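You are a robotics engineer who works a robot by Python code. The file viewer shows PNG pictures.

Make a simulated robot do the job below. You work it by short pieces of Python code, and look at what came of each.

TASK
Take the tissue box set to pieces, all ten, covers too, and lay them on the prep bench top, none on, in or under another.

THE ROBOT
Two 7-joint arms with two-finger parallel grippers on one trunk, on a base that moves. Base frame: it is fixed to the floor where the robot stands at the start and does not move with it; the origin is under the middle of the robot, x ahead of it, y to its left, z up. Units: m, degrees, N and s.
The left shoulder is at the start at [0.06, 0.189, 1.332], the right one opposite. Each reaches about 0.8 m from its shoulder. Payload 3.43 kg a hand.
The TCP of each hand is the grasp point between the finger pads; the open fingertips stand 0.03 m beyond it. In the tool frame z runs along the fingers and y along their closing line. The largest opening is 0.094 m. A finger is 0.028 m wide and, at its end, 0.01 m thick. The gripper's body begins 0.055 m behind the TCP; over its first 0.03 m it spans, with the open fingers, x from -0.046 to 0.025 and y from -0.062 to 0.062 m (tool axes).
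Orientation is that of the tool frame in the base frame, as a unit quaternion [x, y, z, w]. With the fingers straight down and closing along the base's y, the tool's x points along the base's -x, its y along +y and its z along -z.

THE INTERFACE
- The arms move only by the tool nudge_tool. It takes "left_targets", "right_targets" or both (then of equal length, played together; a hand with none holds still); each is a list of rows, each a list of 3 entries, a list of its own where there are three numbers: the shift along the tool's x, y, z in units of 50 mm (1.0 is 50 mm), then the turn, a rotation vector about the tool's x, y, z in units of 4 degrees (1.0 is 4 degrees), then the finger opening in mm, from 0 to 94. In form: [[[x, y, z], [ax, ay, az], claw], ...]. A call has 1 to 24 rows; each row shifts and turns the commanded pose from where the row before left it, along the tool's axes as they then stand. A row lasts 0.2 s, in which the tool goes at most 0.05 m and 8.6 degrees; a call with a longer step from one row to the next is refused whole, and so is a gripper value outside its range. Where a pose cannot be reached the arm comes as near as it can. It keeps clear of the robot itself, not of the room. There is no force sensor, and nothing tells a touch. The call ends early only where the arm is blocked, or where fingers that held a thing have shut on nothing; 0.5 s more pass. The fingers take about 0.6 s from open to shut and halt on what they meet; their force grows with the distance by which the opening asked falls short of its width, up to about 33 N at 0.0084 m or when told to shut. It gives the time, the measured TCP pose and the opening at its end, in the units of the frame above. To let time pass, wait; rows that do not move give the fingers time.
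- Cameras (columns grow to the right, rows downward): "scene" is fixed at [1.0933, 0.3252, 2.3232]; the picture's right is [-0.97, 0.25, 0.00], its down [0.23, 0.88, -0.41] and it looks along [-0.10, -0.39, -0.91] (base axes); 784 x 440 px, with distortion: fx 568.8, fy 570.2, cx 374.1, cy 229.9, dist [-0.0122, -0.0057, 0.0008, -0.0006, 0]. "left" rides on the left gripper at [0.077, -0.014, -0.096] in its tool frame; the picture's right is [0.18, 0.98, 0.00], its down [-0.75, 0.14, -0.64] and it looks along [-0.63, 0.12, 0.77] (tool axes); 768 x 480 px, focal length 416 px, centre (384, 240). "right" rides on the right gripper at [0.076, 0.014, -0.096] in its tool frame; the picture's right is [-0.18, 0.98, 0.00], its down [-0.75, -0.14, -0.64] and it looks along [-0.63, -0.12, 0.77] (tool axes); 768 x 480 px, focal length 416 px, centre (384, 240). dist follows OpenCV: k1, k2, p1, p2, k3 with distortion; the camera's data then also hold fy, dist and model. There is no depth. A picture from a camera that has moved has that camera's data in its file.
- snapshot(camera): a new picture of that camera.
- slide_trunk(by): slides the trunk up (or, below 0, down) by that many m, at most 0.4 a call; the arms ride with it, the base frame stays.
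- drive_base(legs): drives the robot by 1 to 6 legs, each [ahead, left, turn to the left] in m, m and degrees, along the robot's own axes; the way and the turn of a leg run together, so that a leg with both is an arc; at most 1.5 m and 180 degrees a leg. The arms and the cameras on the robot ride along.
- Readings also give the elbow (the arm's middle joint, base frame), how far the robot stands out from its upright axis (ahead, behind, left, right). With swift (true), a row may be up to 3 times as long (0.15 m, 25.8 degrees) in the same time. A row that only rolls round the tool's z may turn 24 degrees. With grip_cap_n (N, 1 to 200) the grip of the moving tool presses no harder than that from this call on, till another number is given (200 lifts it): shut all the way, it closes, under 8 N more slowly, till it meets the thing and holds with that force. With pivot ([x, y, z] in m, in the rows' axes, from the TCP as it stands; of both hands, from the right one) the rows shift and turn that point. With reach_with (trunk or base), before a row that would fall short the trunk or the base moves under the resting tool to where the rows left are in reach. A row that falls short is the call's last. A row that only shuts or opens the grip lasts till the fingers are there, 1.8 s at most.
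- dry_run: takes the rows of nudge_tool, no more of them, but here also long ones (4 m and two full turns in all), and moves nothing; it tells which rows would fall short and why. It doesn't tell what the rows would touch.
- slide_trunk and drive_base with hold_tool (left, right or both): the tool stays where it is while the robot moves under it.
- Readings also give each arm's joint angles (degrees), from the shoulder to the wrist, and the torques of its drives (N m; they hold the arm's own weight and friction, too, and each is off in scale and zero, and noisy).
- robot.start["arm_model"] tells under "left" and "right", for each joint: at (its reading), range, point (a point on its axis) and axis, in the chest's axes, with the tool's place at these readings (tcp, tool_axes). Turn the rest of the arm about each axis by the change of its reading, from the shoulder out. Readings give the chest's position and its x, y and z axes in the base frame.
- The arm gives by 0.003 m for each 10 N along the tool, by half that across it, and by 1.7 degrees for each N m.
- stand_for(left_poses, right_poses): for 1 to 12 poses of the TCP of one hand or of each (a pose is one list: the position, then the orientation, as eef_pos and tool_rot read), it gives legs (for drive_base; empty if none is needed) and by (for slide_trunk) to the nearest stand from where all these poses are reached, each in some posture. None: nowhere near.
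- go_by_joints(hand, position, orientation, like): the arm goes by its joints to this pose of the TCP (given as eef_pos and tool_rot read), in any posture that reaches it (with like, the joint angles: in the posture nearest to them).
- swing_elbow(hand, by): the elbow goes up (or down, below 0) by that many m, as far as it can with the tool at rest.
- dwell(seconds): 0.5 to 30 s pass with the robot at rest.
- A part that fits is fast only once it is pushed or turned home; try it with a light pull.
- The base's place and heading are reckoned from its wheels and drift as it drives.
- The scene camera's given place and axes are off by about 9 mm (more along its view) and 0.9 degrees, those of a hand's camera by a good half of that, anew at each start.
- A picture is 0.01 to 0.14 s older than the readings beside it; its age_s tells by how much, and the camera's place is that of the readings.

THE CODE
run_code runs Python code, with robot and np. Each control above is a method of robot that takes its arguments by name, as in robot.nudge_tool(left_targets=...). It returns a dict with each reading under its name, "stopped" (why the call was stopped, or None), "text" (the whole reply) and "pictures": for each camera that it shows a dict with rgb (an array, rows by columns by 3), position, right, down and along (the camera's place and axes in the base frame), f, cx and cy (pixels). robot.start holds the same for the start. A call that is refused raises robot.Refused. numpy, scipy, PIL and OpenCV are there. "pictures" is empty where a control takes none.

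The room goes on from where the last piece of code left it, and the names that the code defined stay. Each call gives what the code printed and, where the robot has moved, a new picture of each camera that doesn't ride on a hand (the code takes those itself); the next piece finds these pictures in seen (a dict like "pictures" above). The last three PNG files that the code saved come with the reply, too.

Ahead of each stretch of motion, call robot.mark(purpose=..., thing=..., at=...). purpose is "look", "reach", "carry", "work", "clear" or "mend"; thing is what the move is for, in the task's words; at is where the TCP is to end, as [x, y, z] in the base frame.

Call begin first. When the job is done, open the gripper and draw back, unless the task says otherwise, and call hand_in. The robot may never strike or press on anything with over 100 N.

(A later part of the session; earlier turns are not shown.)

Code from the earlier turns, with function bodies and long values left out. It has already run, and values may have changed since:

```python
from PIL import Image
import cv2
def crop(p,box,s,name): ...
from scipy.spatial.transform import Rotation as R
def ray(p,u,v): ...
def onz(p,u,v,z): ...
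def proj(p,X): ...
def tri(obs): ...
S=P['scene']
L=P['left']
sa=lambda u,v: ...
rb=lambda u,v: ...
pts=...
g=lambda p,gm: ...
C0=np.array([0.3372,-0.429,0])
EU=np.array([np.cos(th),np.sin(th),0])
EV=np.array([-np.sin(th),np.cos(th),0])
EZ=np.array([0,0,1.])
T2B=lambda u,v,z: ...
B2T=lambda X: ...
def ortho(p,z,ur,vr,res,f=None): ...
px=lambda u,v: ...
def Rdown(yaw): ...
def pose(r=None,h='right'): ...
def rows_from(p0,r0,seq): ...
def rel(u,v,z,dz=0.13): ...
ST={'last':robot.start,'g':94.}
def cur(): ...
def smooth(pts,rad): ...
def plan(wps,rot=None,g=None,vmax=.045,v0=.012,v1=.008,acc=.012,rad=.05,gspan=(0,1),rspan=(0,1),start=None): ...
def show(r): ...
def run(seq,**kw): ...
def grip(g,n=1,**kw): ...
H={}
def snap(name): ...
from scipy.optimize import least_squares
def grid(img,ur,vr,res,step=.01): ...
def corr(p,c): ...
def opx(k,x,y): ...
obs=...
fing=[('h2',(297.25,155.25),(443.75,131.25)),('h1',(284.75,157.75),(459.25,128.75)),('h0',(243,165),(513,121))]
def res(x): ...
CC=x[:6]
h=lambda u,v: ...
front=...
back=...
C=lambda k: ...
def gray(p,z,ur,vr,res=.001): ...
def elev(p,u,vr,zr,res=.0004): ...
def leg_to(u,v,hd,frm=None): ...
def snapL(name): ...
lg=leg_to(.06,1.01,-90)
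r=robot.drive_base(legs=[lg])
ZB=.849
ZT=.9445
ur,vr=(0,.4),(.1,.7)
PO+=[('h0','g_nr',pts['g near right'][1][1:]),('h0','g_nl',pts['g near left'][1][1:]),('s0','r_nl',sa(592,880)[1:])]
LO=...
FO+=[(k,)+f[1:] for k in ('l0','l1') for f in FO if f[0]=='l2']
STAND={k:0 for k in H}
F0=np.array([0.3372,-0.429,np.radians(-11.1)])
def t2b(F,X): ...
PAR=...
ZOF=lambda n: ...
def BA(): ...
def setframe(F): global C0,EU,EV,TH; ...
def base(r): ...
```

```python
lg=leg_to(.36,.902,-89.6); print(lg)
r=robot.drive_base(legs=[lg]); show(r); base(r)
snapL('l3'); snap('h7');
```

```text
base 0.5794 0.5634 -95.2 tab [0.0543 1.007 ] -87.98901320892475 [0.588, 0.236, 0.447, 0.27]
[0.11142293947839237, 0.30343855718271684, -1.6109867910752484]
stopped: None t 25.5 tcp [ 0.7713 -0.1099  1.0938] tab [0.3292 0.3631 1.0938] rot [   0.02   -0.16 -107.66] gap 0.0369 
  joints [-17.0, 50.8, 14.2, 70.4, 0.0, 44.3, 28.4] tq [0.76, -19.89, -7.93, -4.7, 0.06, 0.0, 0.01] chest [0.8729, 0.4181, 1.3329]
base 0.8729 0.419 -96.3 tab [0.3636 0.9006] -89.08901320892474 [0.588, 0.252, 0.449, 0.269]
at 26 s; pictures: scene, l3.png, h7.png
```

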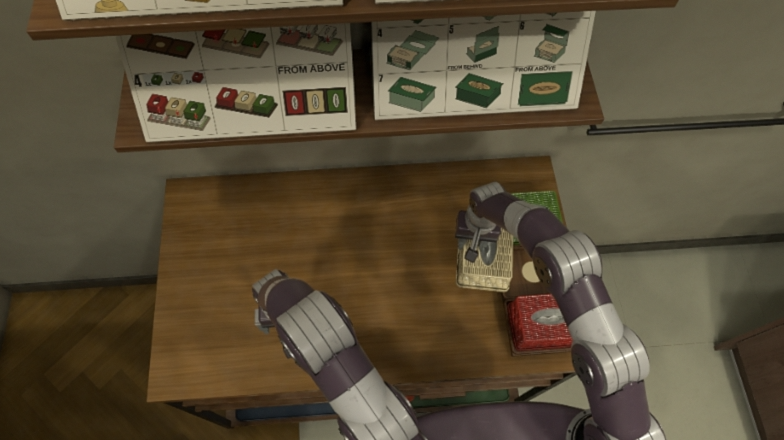

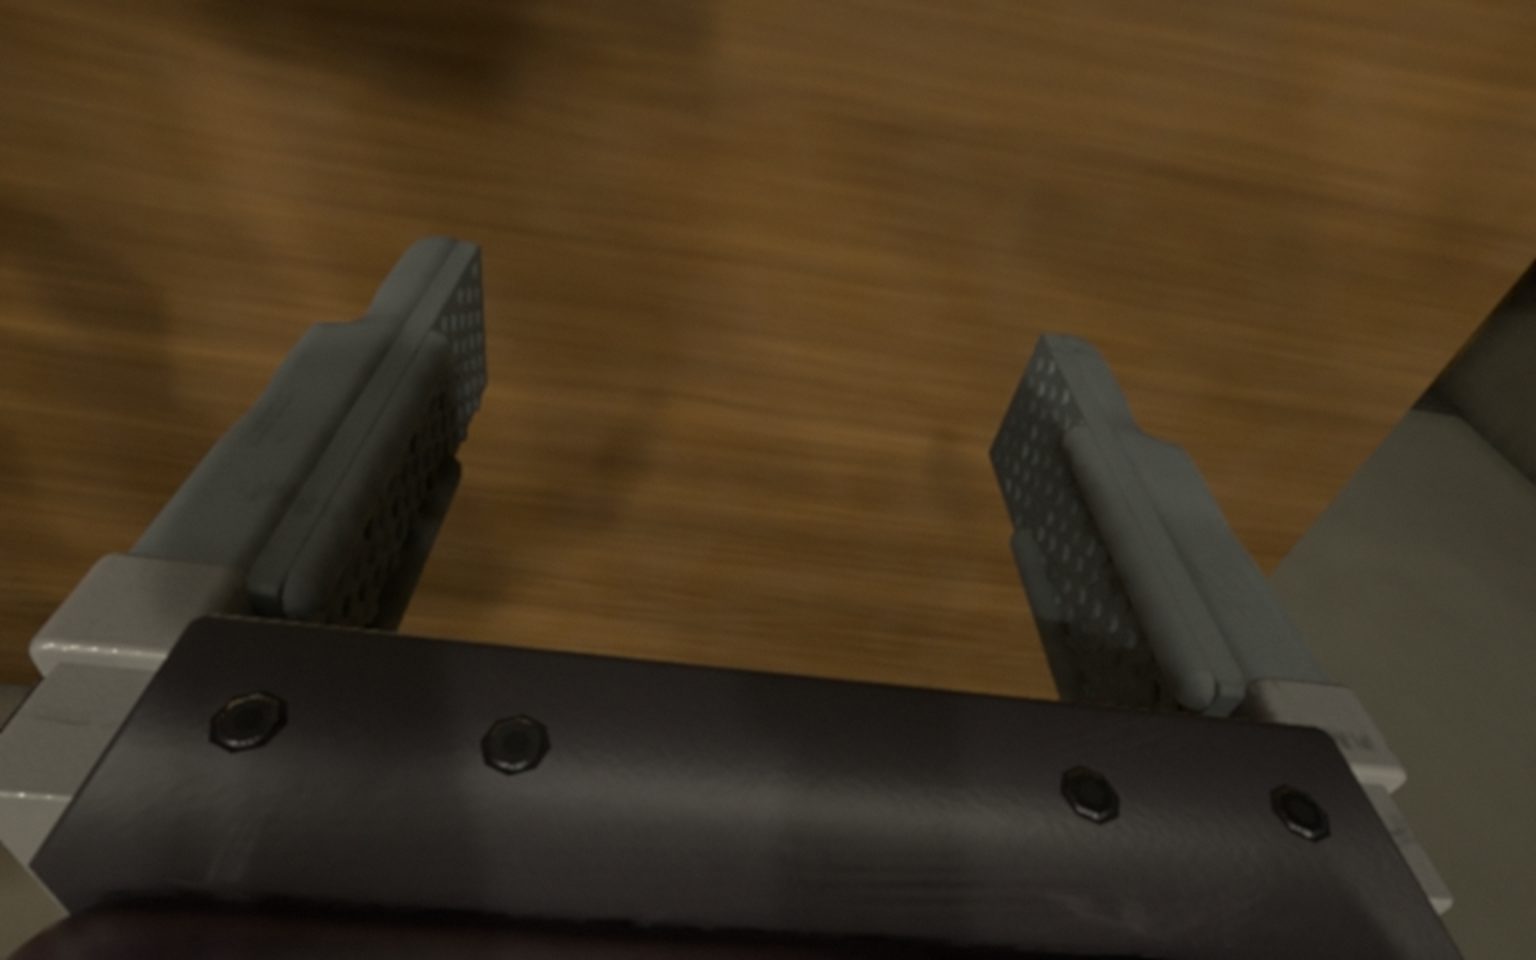

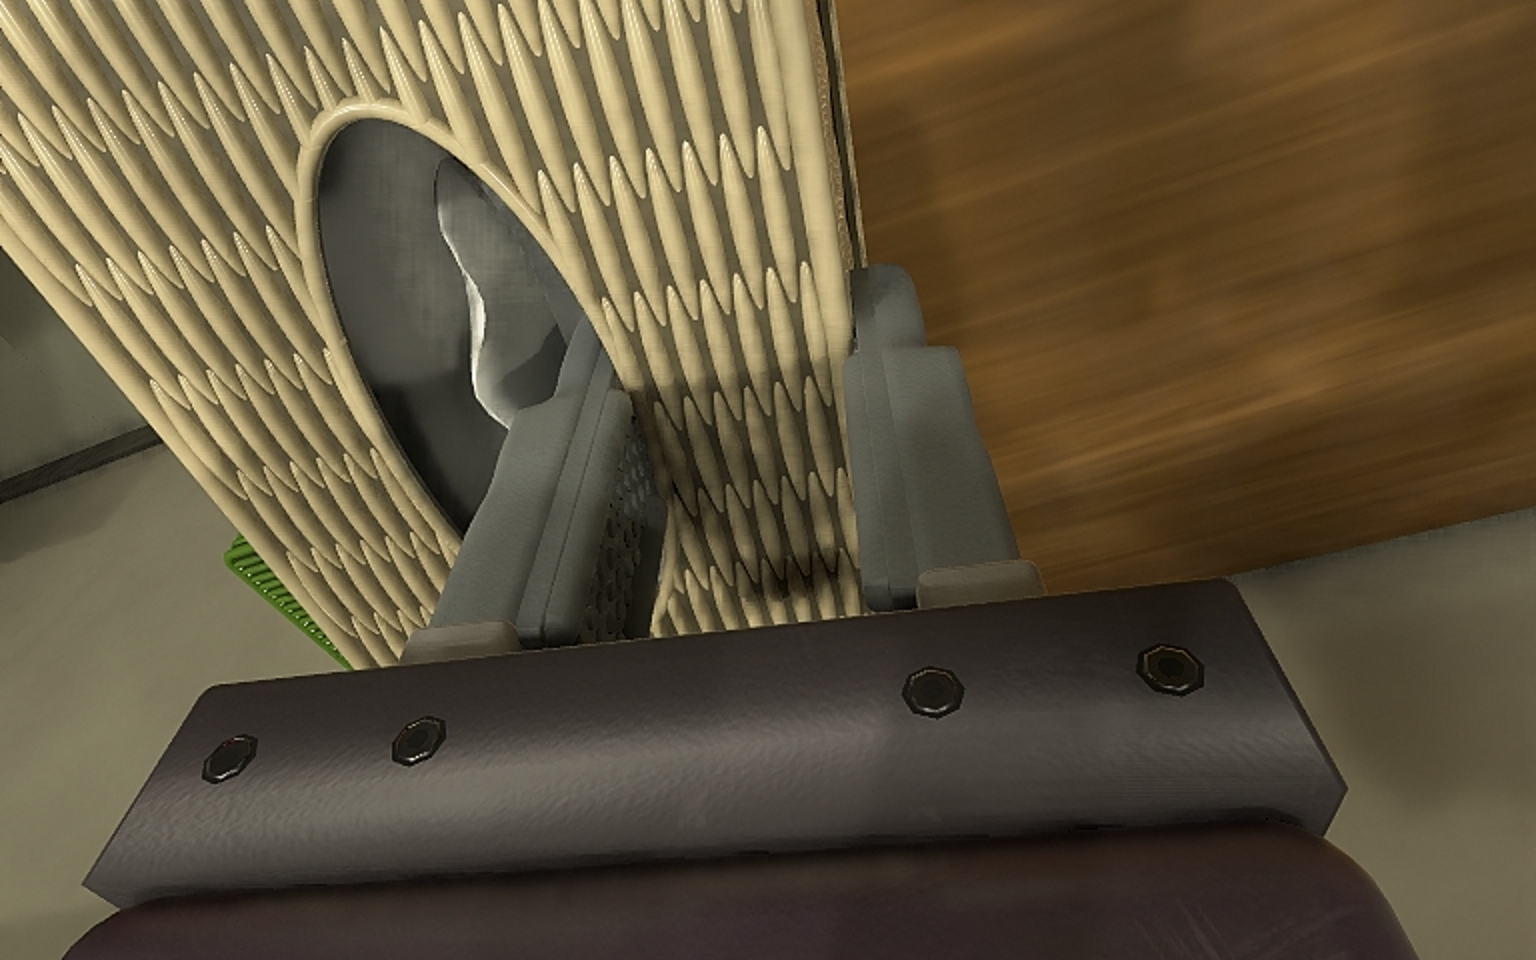

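```python
STAND.update(l3=3,h7=3); PAR['F3']=PAR['F2'].copy()
PO+=[('h7','g_nr',h(220,556))]
LO+=[('h7','VB',h(1232,575)),('h7','VB',h(1535,509)),('l3','UF',h(1535,260)),('l3','UF',h(1270,574)),('l3','VB',h(15,685))]
BA(); setframe(PAR['F3']); base(ST['last'])
C=lambda k:corr(H[k],PAR[k[0]])
G={'right':0.,'left':94.}
def cur(hd='right'):
    r=ST['last']; return np.array(r[hd+'_eef_pos']),R.from_quat(r[hd+'_tool_rot'])
def pl(hd,wps,rot=None,g=None,start=None,g0=None,**kw):
    ST['g']=G[hd] if g0 is None else g0
    return plan([T2B(*w) for w in wps],rot,g,start=start or cur(hd),**kw)
def show(r,hs=('right','left')):
    ST['last']=r; print('stopped:',r['stopped'],'t',r['time'],'chest z',r['chest position'][2])
    for hd in hs:
        p,q=cur(hd); print(' ',hd,'tab',B2T(p),'rot',(R.from_euler('z',-TH,degrees=True)*q*R.from_quat([0,1,0,0]).inv()).as_euler('zyx',degrees=True).round(2),'gap',r[hd+'_finger_gap'],'j',r[hd+'_joint angles'],'tq',r[hd+'_joint torques'])
def mk(seqs):
    n=max(len(s) for s in seqs.values()); out={}
    for hd,s in seqs.items(): out[hd+'_targets']=rows_from(*cur(hd),s+[s[-1]]*(n-len(s)))
    return out,n
def go(right=None,left=None,**kw):
    seqs={k:v for k,v in dict(right=right,left=left).items() if v}; a,n=mk(seqs)
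    for i in range(0,n,24):
        r=robot.nudge_tool(**{k:v[i:i+24] for k,v in a.items()},**kw)
        for hd in seqs: G[hd]=a[hd+'_targets'][i:i+24][-1][2]
        show(r)
        if r['stopped']: break
    return r
def dry(right=None,left=None):
    a,n=mk({k:v for k,v in dict(right=right,left=left).items() if v}); t=robot.dry_run(**{k:v[:24] for k,v in a.items()})['text']; print(n,'rows:',t); return t.startswith('every row')
RT=lambda yaw:Rdown(TH+yaw)
def Rpress(al): return R.from_rotvec(EV*np.radians(al))*RT(-180)
print(B2T(C0+Rpress(32).apply([0,0,1])),B2T(C0+Rpress(32).apply([1,0,0])))
def press_tcp(uw,v,z,al): return B2T(T2B(uw,v,z)-Rpress(al).apply([-.014,0,.03]))
for dz in (0,.11):
  for al in (25,30,35,40):
    print(dz,al,end=' '); dry(right=[(T2B(.365,.525,.948+dz),RT(-90),0)]*3+[(T2B(.365,.525,1.05+dz),RT(-90),0)],left=[(T2B(.6,.525,1+dz),Rpress(al),50),(T2B(*press_tcp(.3835,.525,.868+dz,al)),Rpress(al),50)])
  print('green',end=' ');dry(right=[(T2B(.25,.4,1.05+dz),RT(-45),0),(T2B(.122,.27,1.0+dz),RT(0),0),(T2B(.122,.27,.958+dz),RT(0),0)])
  print('cover',end=' ');dry(right=[(T2B(.365,.325,1.04+dz),RT(-90),0),(T2B(.365,.325,.945+dz),RT(-90),0)])
```

```text
h [ 0.0034 -0.0003 -0.0055 -0.0055 -0.0038 -0.0165] +- [0.0008 0.001  0.0035 0.0031 0.0028 0.0037]
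l [ 0.0009 -0.0002 -0.0006  0.0023  0.0051  0.014 ] +- [0.001  0.001  0.0027 0.005  0.0048 0.0045]
s [ 0.0022  0.0001 -0.0059  0.0063  0.0051 -0.0045] +- [0.0059 0.0055 0.007  0.0037 0.0041 0.0043]
ZT [0.9459] +- [0.0032]
ZD [0.8693] +- [0.0045]
ZB [0.8535] +- [0.0037]
VF [0.6438] +- [0.0014]
VB [0.0035] +- [0.0021]
UN [-0.0026] +- [0.0026]
UF [1.1493] +- [0.0068]
ty [0.0125] +- [0.004]
fy [0.0007] +- [0.0009]
F1 [ 0.344  -0.4173 -0.1803] +- [0.0056 0.0034 0.0091]
F2 [ 0.3983 -0.4265 -0.1306] +- [0.0034 0.003  0.0063]
r_of [0.1713 0.5239] +- [0.002  0.0012]
g_of [0.1745 0.2312] +- [0.0021 0.0013]
g_on [0.0686 0.2299] +- [0.0021 0.0013]
c_on [0.0687 0.3772] +- [0.0019 0.001 ]
c_fl [0.2005 0.4364] +- [0.0022 0.0012]
g_fl [0.2016 0.2883] +- [0.0021 0.0012]
g_fr [0.2037 0.1729] +- [0.0024 0.0015]
r_fr [0.2    0.4676] +- [0.0021 0.0011]
r_fl [0.1994 0.5836] +- [0.0022 0.0014]
c_nl [0.0384 0.4346] +- [0.002  0.0013]
c_nr [0.0393 0.3172] +- [0.002  0.0012]
r_nr [0.0385 0.4657] +- [0.0021 0.0014]
dot [0.12   0.3783] +- [0.0024 0.0022]
r_nl [0.0353 0.5803] +- [0.0028 0.0018]
g_nr [0.0424 0.1731] +- [0.0024 0.0018]
g_nl [0.0404 0.2872] +- [0.0022 0.0015]
F3 [ 0.3727 -0.3245 -0.2837] +- [0.0061 0.0074 0.0129]
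80.07342781874368 289 [(('l2', 'r_fr'), array([2.9, 0.6])), (('l2', 'r_fl'), array([-2. , -3.1])), (('h7', 'g_nr'), array([-0.1, 11.1]))]
base 0.8729 0.419 -96.3 tab [0.2721 0.8537] -80.04566247535394 [0.588, 0.252, 0.449, 0.269]
[-0.5299 -0.     -0.848 ] [ 0.848  -0.     -0.5299]
0 25 4 rows: every row is in reach
0 30 4 rows: every row is in reach
0 35 4 rows: every row is in reach
0 40 4 rows: every row is in reach
green 3 rows: every row is in reach
cover 2 rows: every row is in reach
0.11 25 4 rows: every row is in reach
0.11 30 4 rows: every row is in reach
0.11 35 4 rows: every row is in reach
0.11 40 4 rows: every row is in reach
green 3 rows: every row is in reach
cover 2 rows: every row is in reach
at 26 s; pictures: scene
```

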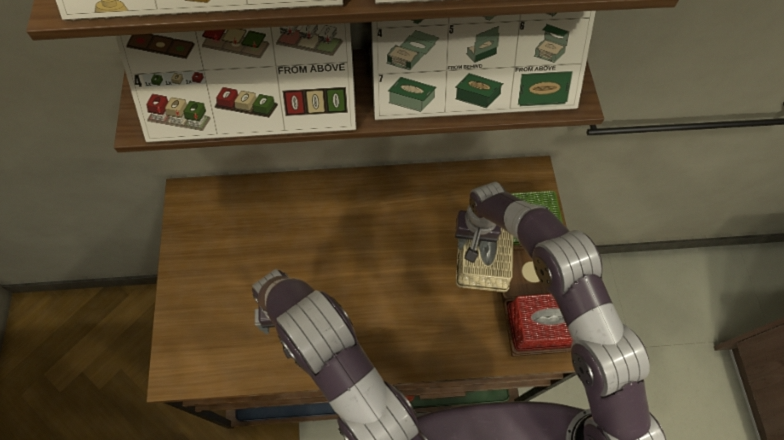

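```python
PO[-1]=('h7','g_nl',h(220,556)); PAR['F3']=PAR['F2'].copy(); PAR['nh7']*=0; PAR['nl3']*=0
BA(); setframe(PAR['F3']); base(ST['last'])
for dz in (0,.11):
  for al in (25,30,35):
    print(dz,al,end=' '); dry(right=[(T2B(.365,.525,.948+dz),RT(-90),0)]*3+[(T2B(.365,.525,1.05+dz),RT(-90),0)],left=[(T2B(.6,.525,1+dz),Rpress(al),50),(T2B(*press_tcp(.3835,.525,.868+dz,al)),Rpress(al),50)])
  print('green',end=' ');dry(right=[(T2B(.25,.4,1.05+dz),RT(-45),0),(T2B(.122,.27,1.0+dz),RT(0),0),(T2B(.122,.27,.958+dz),RT(0),0)])
  print('cover',end=' ');dry(right=[(T2B(.365,.325,1.04+dz),RT(-90),0),(T2B(.365,.325,.945+dz),RT(-90),0)])
  print('pack',end=' ');dry(right=[(T2B(.2,.4,1.1+dz),RT(-90),0)],left=[(T2B(.5,.525,1+dz),RT(-90),90),(T2B(.325,.525,.9+dz),RT(-90),90),(T2B(.83,.37,.9+dz),RT(-90),90)])
```

```text
h [ 0.0034 -0.0001 -0.0049 -0.0047 -0.005  -0.0119] +- [0.0008 0.001  0.0034 0.003  0.0027 0.0034]
l [ 0.0016 -0.0014 -0.0004 -0.0049  0.0022  0.009 ] +- [0.0009 0.0009 0.0027 0.0048 0.0042 0.0042]
s [ 0.002  -0.0008 -0.0053  0.0069  0.0053 -0.0005] +- [0.0058 0.0055 0.006  0.0037 0.004  0.0039]
ZT [0.9462] +- [0.0031]
ZD [0.8718] +- [0.0044]
ZB [0.8535] +- [0.0036]
VF [0.6444] +- [0.0014]
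VB [0.0054] +- [0.002]
UN [-0.0034] +- [0.0025]
UF [1.1486] +- [0.0062]
ty [0.0081] +- [0.0037]
fy [0.0005] +- [0.0009]
F1 [ 0.3471 -0.4207 -0.1778] +- [0.0055 0.0034 0.0092]
F2 [ 0.3992 -0.4292 -0.1251] +- [0.0033 0.003  0.0062]
r_of [0.172  0.5233] +- [0.002  0.0012]
g_of [0.1738 0.2313] +- [0.0021 0.0013]
g_on [0.0683 0.2301] +- [0.002  0.0013]
c_on [0.069  0.3773] +- [0.0019 0.001 ]
c_fl [0.2008 0.4358] +- [0.0021 0.0012]
g_fl [0.2012 0.2881] +- [0.0021 0.0012]
g_fr [0.2026 0.1729] +- [0.0024 0.0015]
r_fr [0.2004 0.467 ] +- [0.002  0.0011]
r_fl [0.2004 0.5829] +- [0.0022 0.0014]
c_nl [0.0392 0.4347] +- [0.002  0.0013]
c_nr [0.0395 0.3175] +- [0.002  0.0012]
r_nr [0.0394 0.4659] +- [0.002  0.0013]
dot [0.1207 0.3796] +- [0.0023 0.0022]
r_nl [0.0372 0.5803] +- [0.0026 0.0018]
g_nr [0.0417 0.1727] +- [0.0023 0.0016]
g_nl [0.0405 0.2873] +- [0.0022 0.0015]
F3 [ 0.4052 -0.4332 -0.1287] +- [0.0042 0.0029 0.0067]
37.03387595087919 289 [(('l2', 'r_fr'), array([3.1, 0.4])), (('l2', 'r_fl'), array([-2. , -2.6]))]
base 0.8729 0.419 -96.3 tab [0.3545 0.9052] -88.92445356487666 [0.588, 0.252, 0.449, 0.269]
0 25 4 rows: every row is in reach
0 30 4 rows: every row is in reach
0 35 4 rows: every row is in reach
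green 3 rows: right hand would fall short: row 2, 3 (row 2: joint 6 at its end (1 is at the shoulder); short by 0.012 m and 3.0 degrees; no clear posture reaches the last pose from here; it does with the base 0.1 m ahead and 0.0 to the left; it does with the tool turned by [-15.0, 2.0, 0.0] degrees about the base axes; with reach_with the robot looks for a place from which the rows are in reach)
cover 2 rows: every row is in reach
pack 3 rows: left hand would fall short: row 3 (row 3: joint 6 at its end (1 is at the shoulder); short by 0.013 m and 0.0 degrees; the last pose is in reach with the trunk moved by -0.05 m; with reach_with the robot looks for a place from which the rows are in reach)
0.11 25 4 rows: every row is in reach
0.11 30 4 rows: every row is in reach
0.11 35 4 rows: every row is in reach
green 3 rows: right hand would fall short: row 2, 3 (row 2: joint 6 at its end (1 is at the shoulder); short by 0.044 m and 11.0 degrees; no clear posture reaches the last pose from here; it does with the base 0.1 m ahead and 0.0 to the left; it does with the tool turned by [-15.0, 2.0, 0.0] degrees about the base axes; with reach_with the robot looks for a place from which the rows are in reach)
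cover 2 rows: right hand would fall short: row 1, 2 (row 1: joint 6 at its end (1 is at the shoulder); short by 0.027 m and 3.0 degrees; another posture of the arm reaches the last pose; with reach_with the robot looks for a place from which the rows are in reach)
pack 3 rows: every row is in reach
at 26 s; pictures: scene
```

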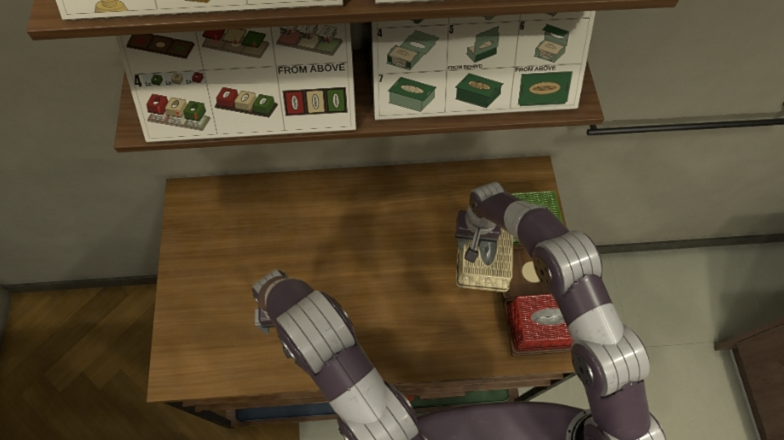

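```python
AL=28
robot.mark(purpose='carry',thing='cream tissue box',at=list(T2B(.365,.525,.948)))
sr=pl('right',[(.365,.525,1.05),(.365,.525,.951)],RT(-90),0,rad=.05,vmax=.035,v1=.005,rspan=(0,.6))
pt=press_tcp(.3835+.035,.525+.045,.868+.025,AL)
sl=pl('left',[pt+[.09,0,.07],pt],Rpress(AL),80,rad=.06,rspan=(0,.85))
print(len(sr),len(sl))
if dry(right=sr,left=sl): go(right=sr,left=sl)
snapL('l4'); snap('h8');
```

```text
9 18
18 rows: every row is in reach
stopped: None t 30.7 chest z 1.3329
  right tab [0.3634 0.525  0.9514] rot [-90.24  -0.09  -0.08] gap 0.0369 j [-30.9, 51.3, 32.1, 84.9, 0.7, 11.7, 31.5] tq [0.39, -16.07, -6.27, -2.11, 0.02, 0.07, 0.14]
  left tab [0.4434 0.571  0.9118] rot [179.73  27.73   0.37] gap 0.0793 j [-2.1, 31.3, 89.7, 49.6, 73.2, 29.1, -160.0] tq [-1.54, -9.22, -3.79, -0.62, -0.15, 0.33, -0.07]
at 31 s; pictures: scene, l4.png, h8.png
```

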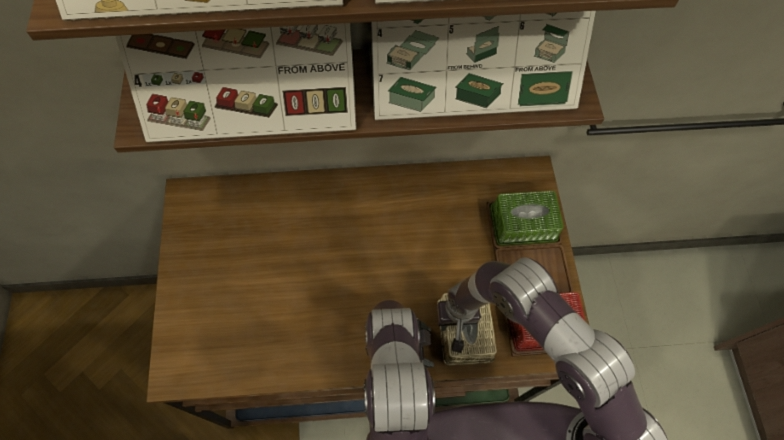

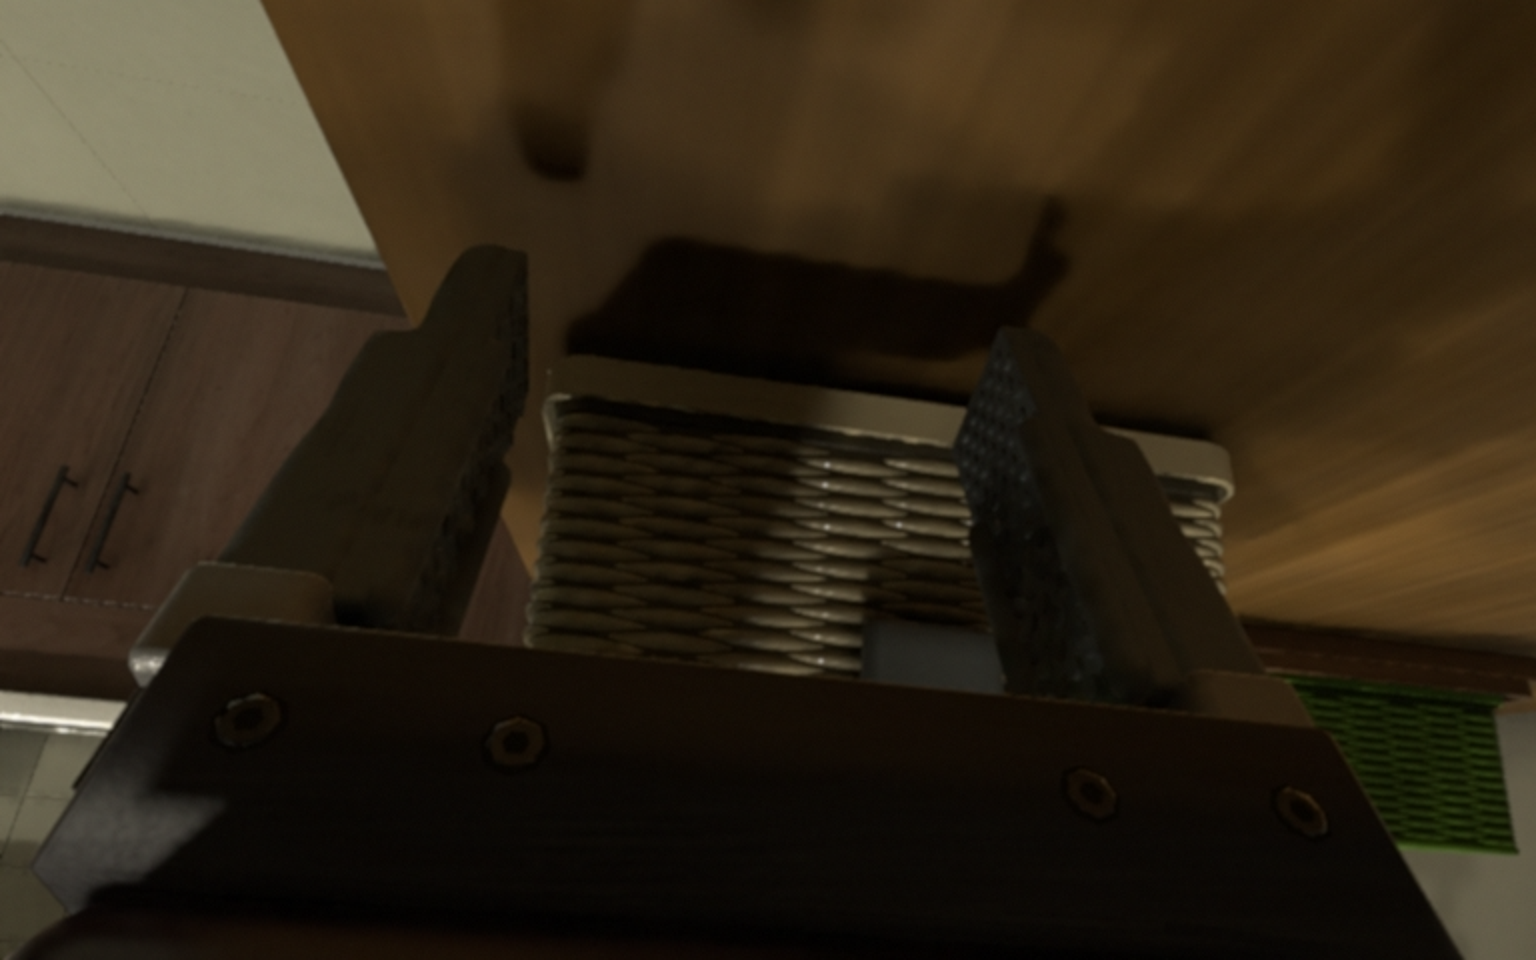

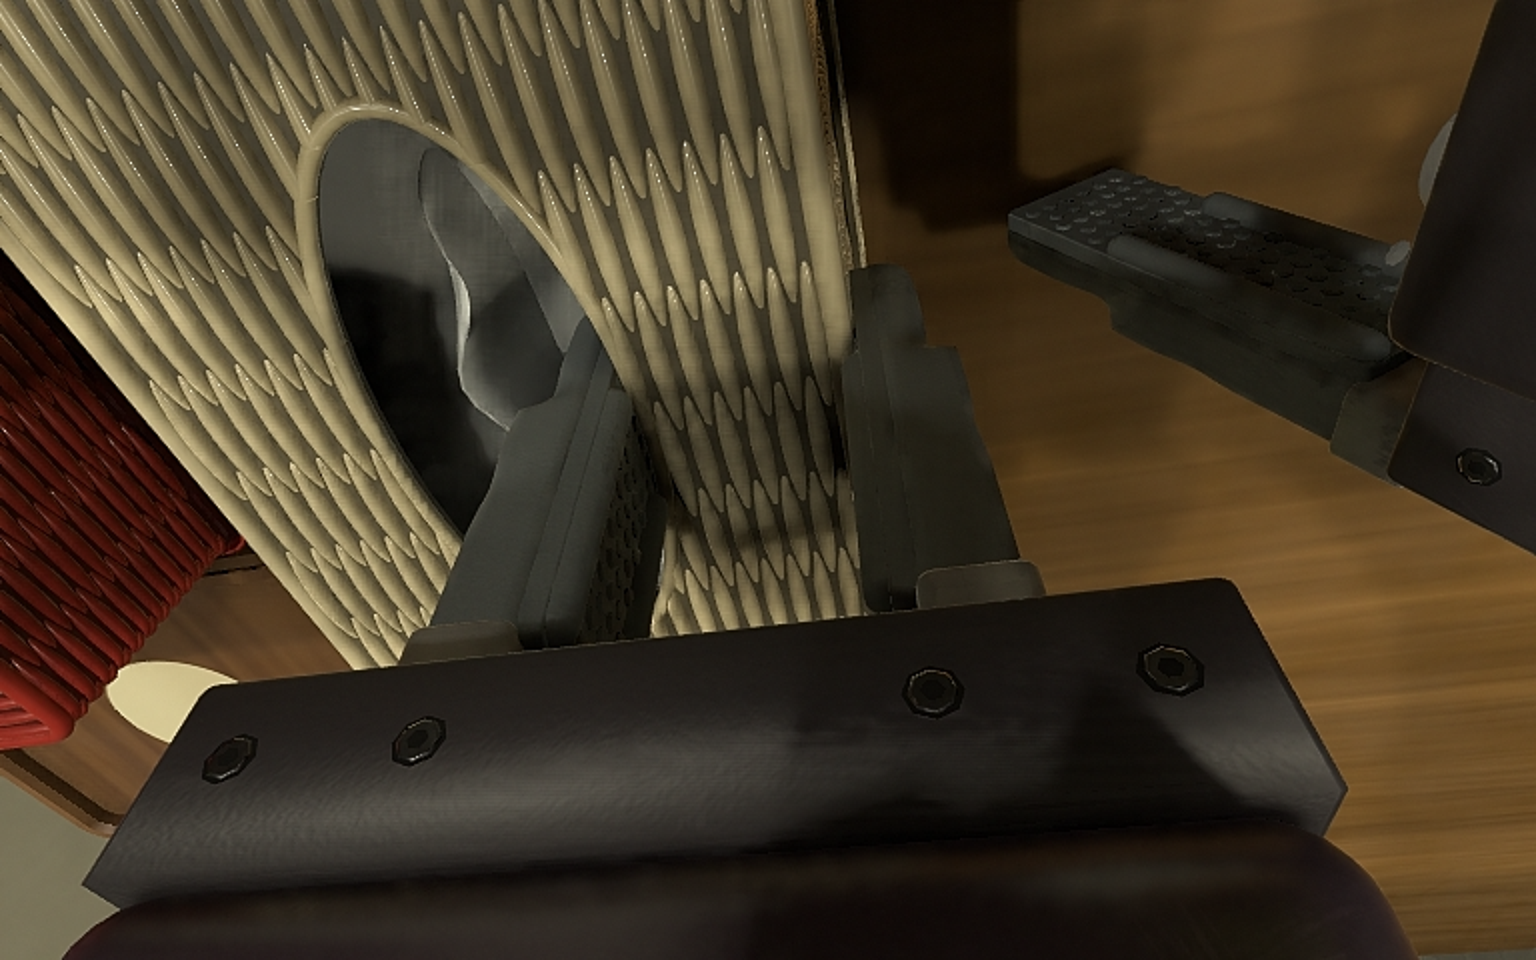

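```python
pL,qL=cur('left'); pR,qR=cur('right')
print('left tip in h8',2*proj(C('h8'),[pL+qL.apply([x,.0397,.03]) for x in (-.014,.014)]),'seen (1008,213),(1113,169)',[B2T(pL+qL.apply([x,.0397,.03])) for x in (-.014,.014)])
print('right tip in l4',2*proj(C('l4'),[pR+qR.apply([x,y,.03]) for x in (.014,-.014) for y in (.0185,.0285)]),'seen (866,618)')
def onu(p,px,u):
    o,d=ray(p,*px); t=(u-(o-C0)@EU)/(d@EU); return B2T(o+t*d)
for u in (.382,.386): print(u,'rim top',[onu(C('l4'),h(*o),u) for o in [(600,397),(850,428),(1180,477)]],'bottom',[onu(C('l4'),h(*o),u) for o in [(600,355),(850,389),(1180,437)]])
for z in (.868,.874): print('rim outer edge from h8',[B2T(onz(C('h8'),*h(*o),z)) for o in [(833,0),(866,264)]],'inner',[B2T(onz(C('h8'),*h(*o),z)) for o in [(825,0),(859,264)]],'wall',[B2T(onz(C('h8'),*h(*o),z)) for o in [(816,0),(852,264)]])
print('top edge',[B2T(onz(C('h8'),*h(*o),.937)) for o in [(803,0),(860,610)]])
q=C('l4'); q['rgb']=g(q,.55)
Image.fromarray(elev(q,.386,(.42,.63),(.83,.94),.00015)).save('a.png')
crop(g(H['h8'],.6),(380,0,480,160),6,'b.png')
for z in (.85,.855,.86): print(z,'front edge',[B2T(onz(C('l4'),*h(*o),z)) for o in [(260,0),(410,322),(533,578)]])
```

```text
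left tip in h8 [[1009.1075  212.8786]
 [1117.9247  167.5849]] seen (1008,213),(1113,169) [array([0.4169, 0.5315, 0.8916]), array([0.4417, 0.5315, 0.8786])]
right tip in l4 [[ 860.9968  636.8386]
 [ 873.6897  627.6133]
 [ 982.8154  650.9612]
 [1001.6073  642.6459]] seen (866,618)
0.382 rim top [array([0.382 , 0.6033, 0.8723]), array([0.382 , 0.5436, 0.871 ]), array([0.382 , 0.4577, 0.8715])] bottom [array([0.382 , 0.605 , 0.8613]), array([0.382 , 0.544 , 0.8604]), array([0.382 , 0.4563, 0.8601])]
0.386 rim top [array([0.386 , 0.6029, 0.8743]), array([0.386 , 0.5445, 0.8731]), array([0.386 , 0.4605, 0.8735])] bottom [array([0.386 , 0.6045, 0.8635]), array([0.386 , 0.5449, 0.8627]), array([0.386 , 0.4592, 0.8623])]
rim outer edge from h8 [array([0.3879, 0.5705, 0.868 ]), array([0.3884, 0.5144, 0.868 ])] inner [array([0.3864, 0.5707, 0.868 ]), array([0.3867, 0.5147, 0.868 ])] wall [array([0.3847, 0.571 , 0.868 ]), array([0.3851, 0.515 , 0.868 ])]
rim outer edge from h8 [array([0.3878, 0.5715, 0.874 ]), array([0.3882, 0.5173, 0.874 ])] inner [array([0.3863, 0.5718, 0.874 ]), array([0.3866, 0.5176, 0.874 ])] wall [array([0.3846, 0.5721, 0.874 ]), array([0.385 , 0.5179, 0.874 ])]
top edge [array([0.3825, 0.5837, 0.937 ]), array([0.377 , 0.4713, 0.937 ])]
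0.85 front edge [array([0.4557, 0.6566, 0.85  ]), array([0.3645, 0.6553, 0.85  ]), array([0.1154, 0.6495, 0.85  ])]
0.855 front edge [array([0.4604, 0.6534, 0.855 ]), array([0.3733, 0.6521, 0.855 ]), array([0.1353, 0.6466, 0.855 ])]
0.86 front edge [array([0.465 , 0.6501, 0.86  ]), array([0.382 , 0.6489, 0.86  ]), array([0.1553, 0.6437, 0.86  ])]
at 31 s; pictures: a.png, b.png
```

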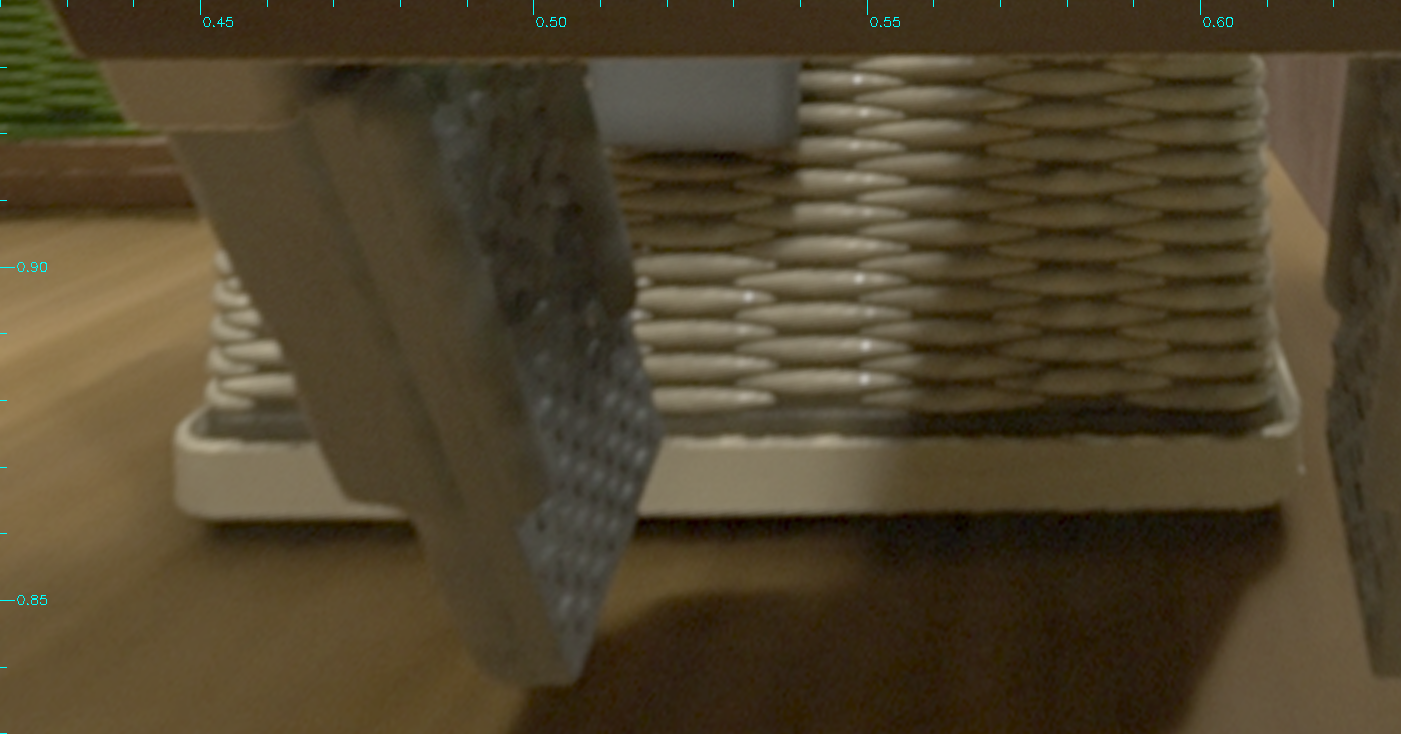

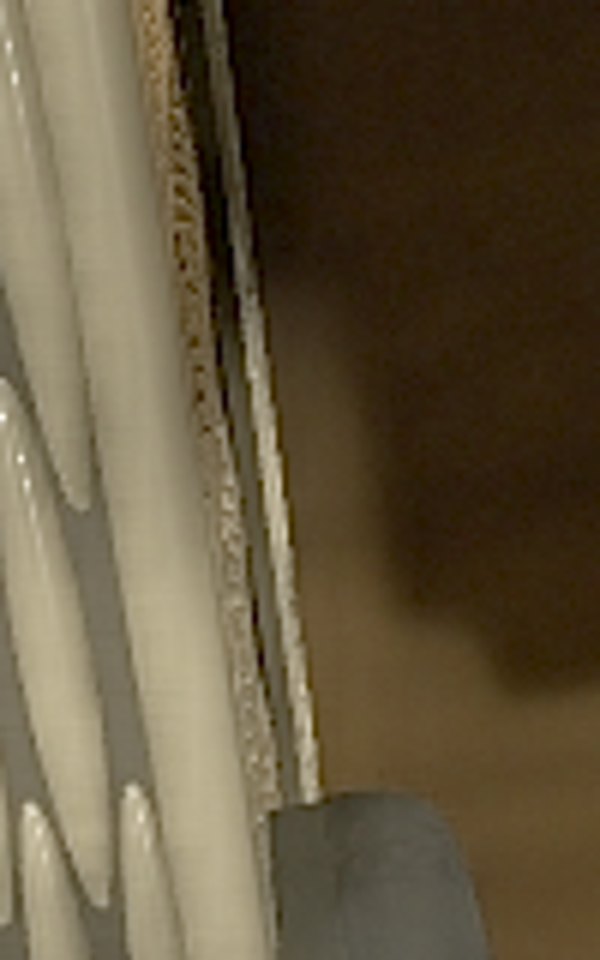

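```python
print([ (f[1:3],(2*proj(C('l2'),H['l2']['tcp']+H['l2']['rot'].apply([.014*f[1],f[2]*.0475,.03]))[0]).round(0),2*np.array(f[3])) for f in FO if f[0]=='l2'])
print('l4 own',2*proj(C('l4'),[pL+qL.apply([x,.0402,.03]) for x in (-.014,.014)]),'seen (953,448),(1000,326)')
ur,vr=(.39,.48),(.48,.58)
def gr(p,z):
    a=ortho(p,z,ur,vr,.0005).astype(np.float32); m=(a[...,0]>1.35*a[...,1])&(a.sum(2)>5); return np.log(a.sum(2)+15),cv2.erode(m.astype(np.uint8),np.ones((5,5)))>0
for dp in (0,.005,.01):
  cl=corr(H['l4'],PAR['l']+[0,0,0,-dp,0,0]); sc=[]
  for z in np.arange(.845,.872,.0005):
    a,ma=gr(cl,z); b,mb=gr(C('h8'),z); m=ma&mb; sc.append((np.corrcoef(a[m],b[m])[0,1],z))
  print(dp,max(sc),2*proj(cl,pR+qR.apply([.014,.026,.03])),onu(cl,h(850,428),.388),onu(cl,h(850,389),.388))
z=max(sc)[1]
Image.fromarray(g({'rgb':np.hstack([grid(ortho(p,z,(.37,.5),(.45,.64),.0003),(.37,.5),(.45,.64),.0003) for p in [cl,C('h8')]])},.6)).save('a.png')
```

```text
[((1, -1), array([478., 241.]), array([479.5, 244.5])), ((-1, -1), array([484., 386.]), array([486.5, 384.5])), ((1, 1), array([1041.,  332.]), array([1043.5,  333.5])), ((-1, 1), array([985., 457.]), array([989.5, 457.5]))]
l4 own [[ 951.7906  455.145 ]
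 [1002.9118  330.9472]] seen (953,448),(1000,326)
0 (np.float64(0.9893521514165474), np.float64(0.8574999999999986)) [[870.3919 630.0102]] [0.388  0.545  0.8741] [0.388  0.5454 0.8638]
0.005 (np.float64(0.989391544540474), np.float64(0.8584999999999985)) [[870.2811 625.7229]] [0.388  0.5449 0.8752] [0.388  0.5454 0.8649]
0.01 (np.float64(0.987933297605342), np.float64(0.8594999999999984)) [[870.173  621.4431]] [0.388  0.5449 0.8762] [0.388  0.5453 0.8661]
at 31 s; pictures: a.png
```

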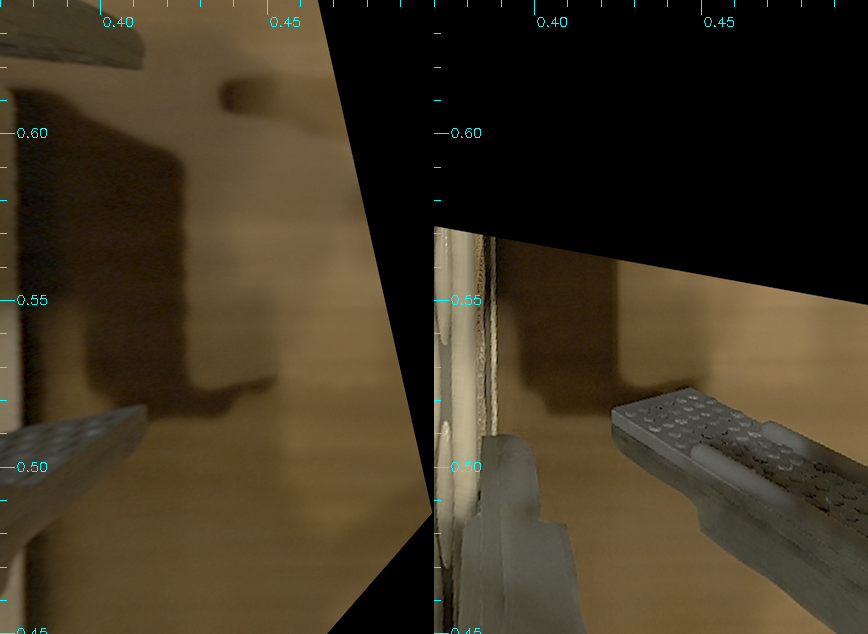

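```python
PAR['l']=PAR['l']+[0,0,0,-.005,0,0]; ZB=.8585; AL=26
pt=press_tcp(.387,.57,.879,AL)
robot.mark(purpose='reach',thing='cream base',at=list(T2B(*press_tcp(.3845,.57,.872,AL))))
sr=pl('right',[(.3634,.525,.9445)],None,0,vmax=.004,v0=.003,v1=.003)
sl=pl('left',[pt+[.008,0,.005],pt],Rpress(AL),80,rad=.006,vmax=.014,v0=.01,v1=.004)
if dry(right=sr,left=sl): go(right=sr,left=sl)
snapL('l5'); snap('h9');
q=C('l5'); q['rgb']=g(q,.55)
Image.fromarray(elev(q,.388,(.42,.63),(.83,.94),.00015)).save('a.png')
crop(g(H['h9'],.6),(380,0,540,170),6,'b.png')
```

```text
3 rows: every row is in reach
stopped: None t 31.8 chest z 1.3314
  right tab [0.3628 0.5257 0.9455] rot [-90.24  -0.16   0.01] gap 0.0369 j [-30.9, 52.2, 32.4, 84.3, 1.0, 10.9, 31.3] tq [-0.1, -14.78, -5.64, -1.32, 0.02, 0.29, 0.08]
  left tab [0.4131 0.5681 0.9016] rot [-179.62   26.28   -0.28] gap 0.0793 j [-9.1, 34.5, 88.0, 48.4, 80.1, 26.5, -159.7] tq [-1.71, -9.65, -3.83, -0.91, -0.18, 0.32, -0.06]
at 32 s; pictures: scene, h9.png, a.png, b.png
```

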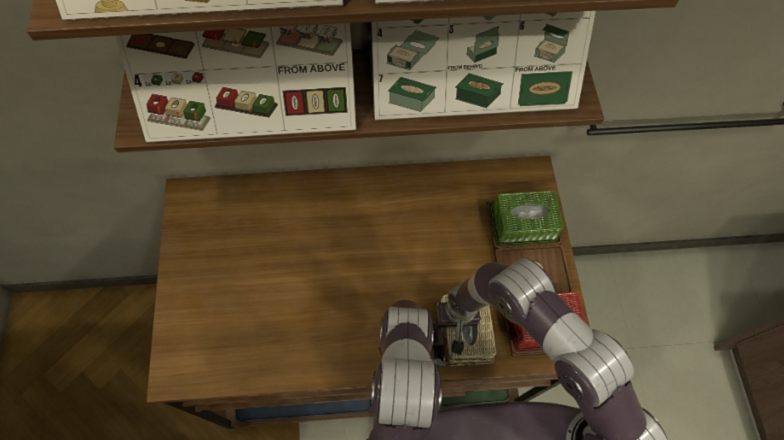

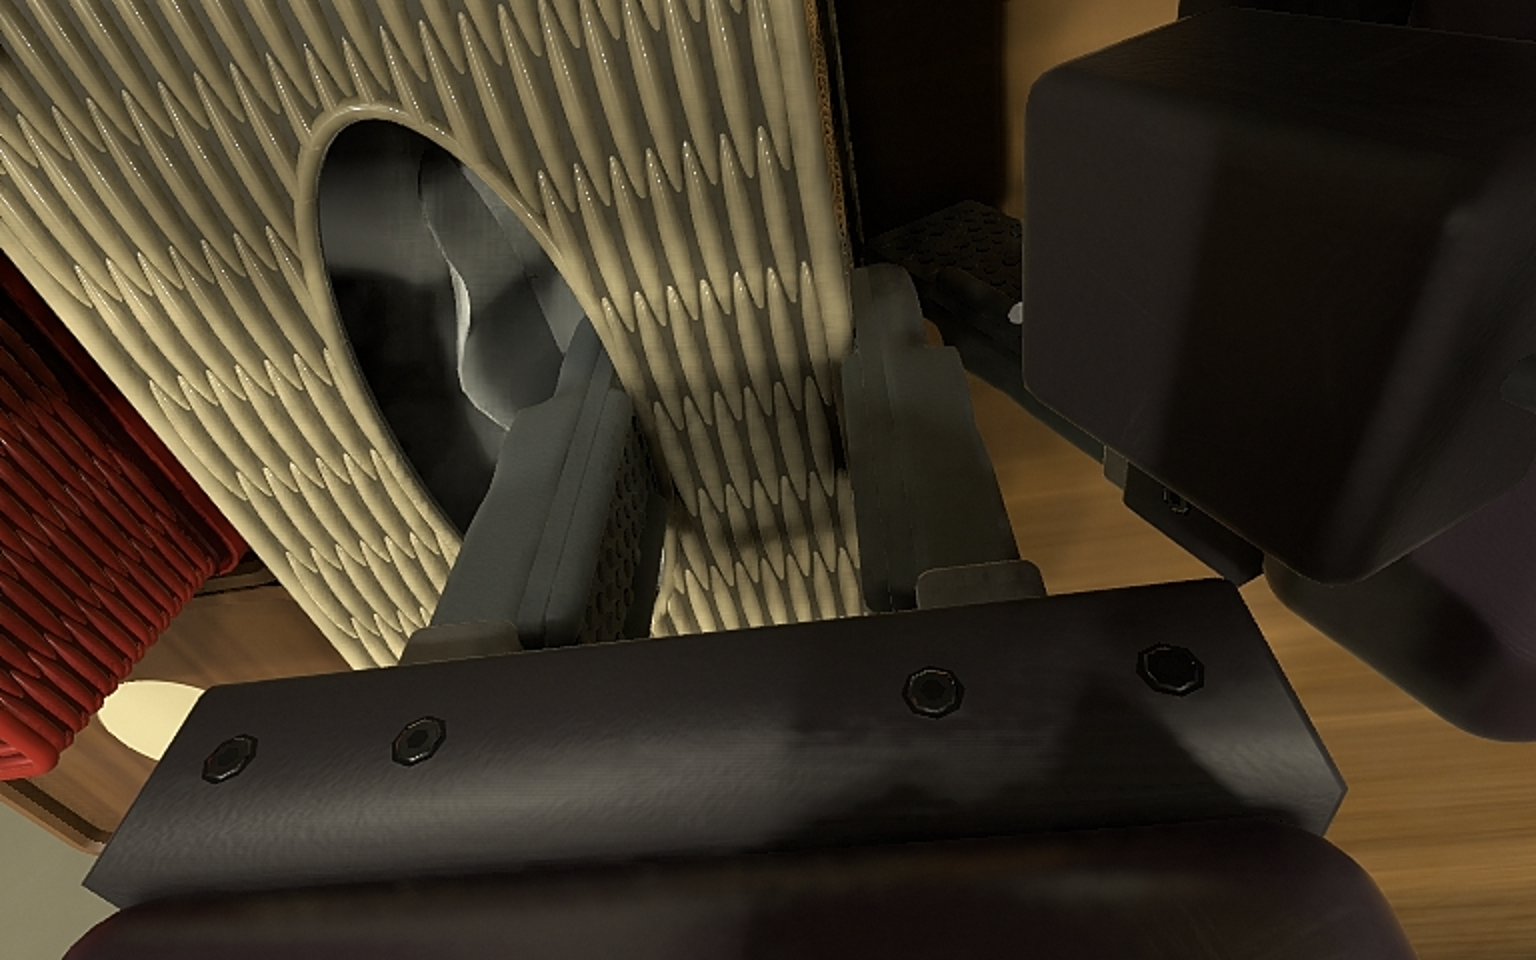

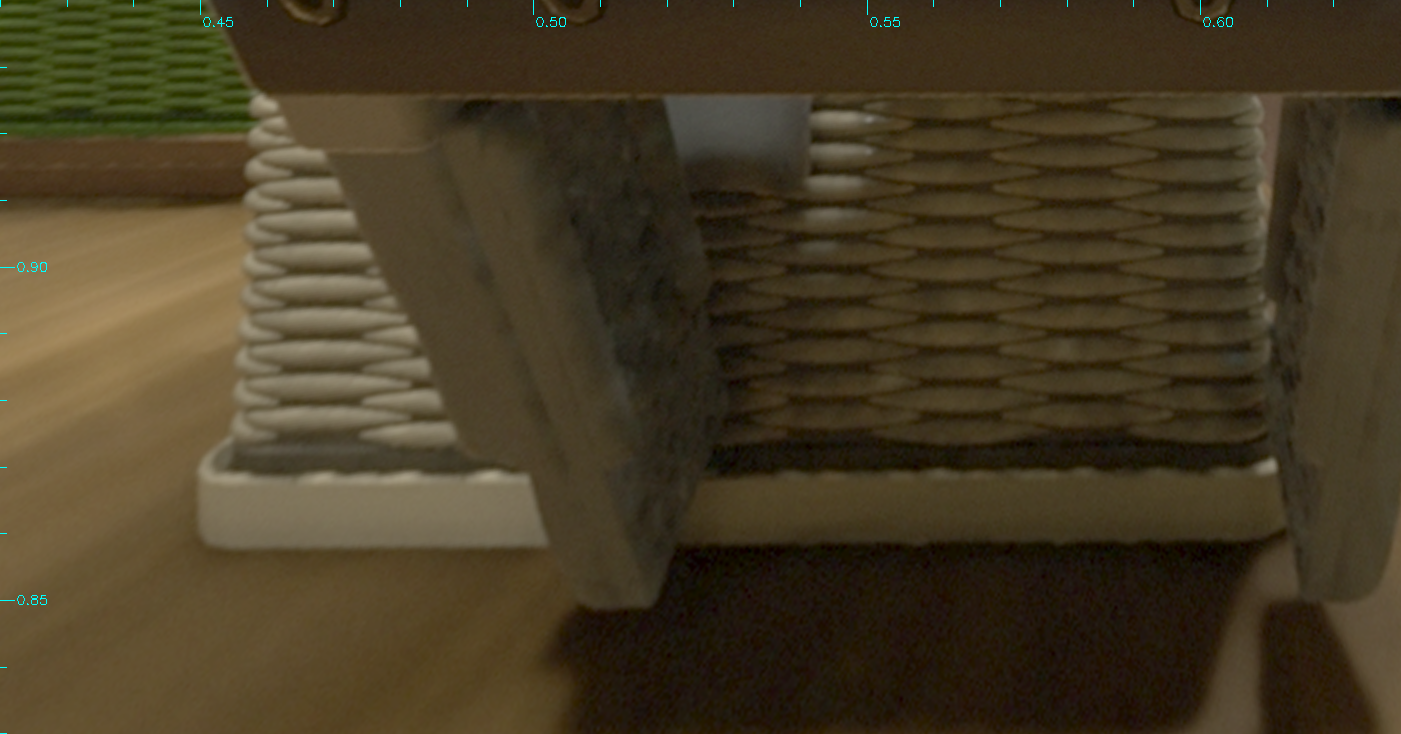

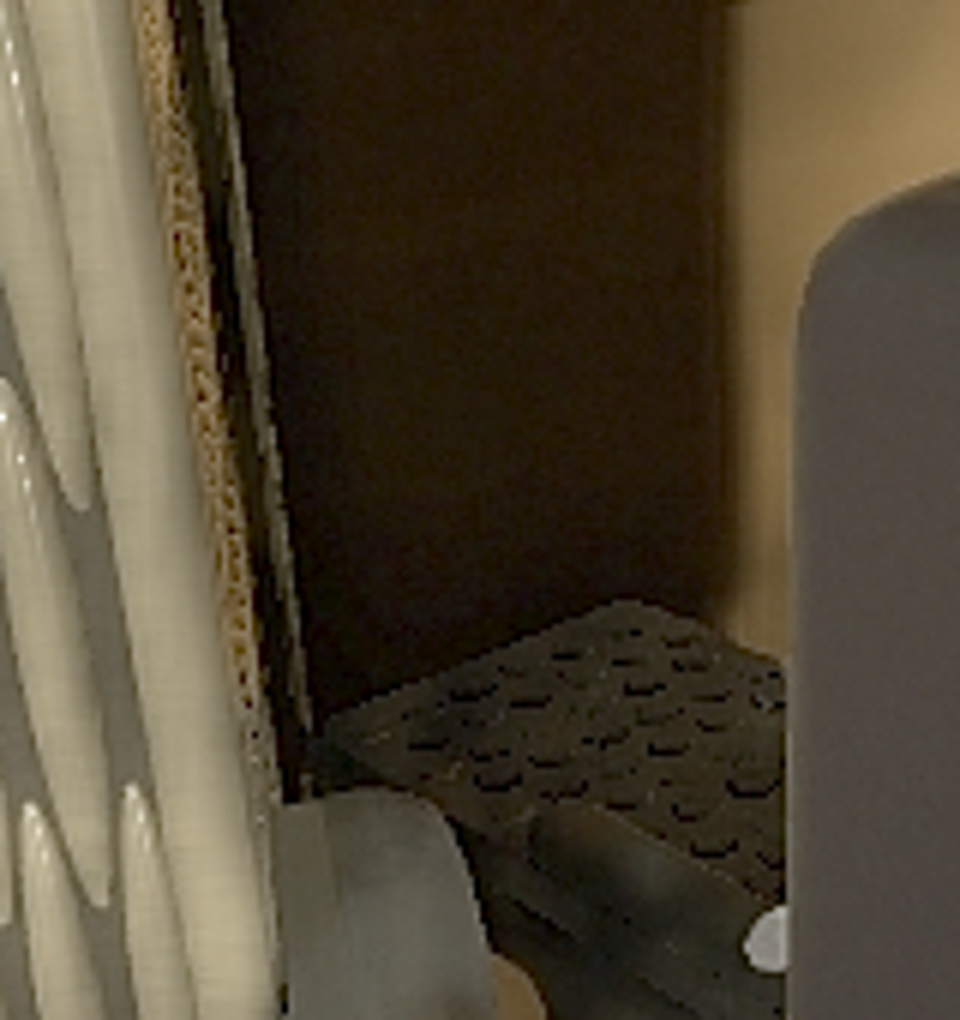

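```python
def relseq(hd,ds,gg=None):
    p,q=cur(hd); return [(p+d[0]*EU+d[1]*EV+d[2]*EZ,q,G[hd] if gg is None else gg) for d in ds]
go(left=relseq('left',[(-.004,0,-.002),(-.005,0,-.006),(-.005,0,-.009)]))
snapL('l6'); snap('h10');
q=C('l6'); q['rgb']=g(q,.55)
Image.fromarray(elev(q,.388,(.42,.63),(.83,.94),.00015)).save('a.png')
crop(g(H['h10'],.5),(380,0,540,170),6,'b.png')
```

```text
stopped: None t 32.7 chest z 1.3314
  right tab [0.363  0.5265 0.9451] rot [-90.17   0.17   0.15] gap 0.0369 j [-31.0, 52.2, 32.4, 84.4, -0.4, 11.1, 32.6] tq [-0.91, -15.63, -6.08, -2.11, 0.12, -0.17, 0.14]
  left tab [0.4082 0.5696 0.893 ] rot [-179.47   26.28   -0.43] gap 0.0793 j [-10.0, 36.7, 88.2, 46.1, 81.2, 26.2, -159.8] tq [-2.67, -10.22, -3.88, -1.42, -0.14, 0.99, -0.15]
at 33 s; pictures: scene, h10.png, a.png, b.png
```

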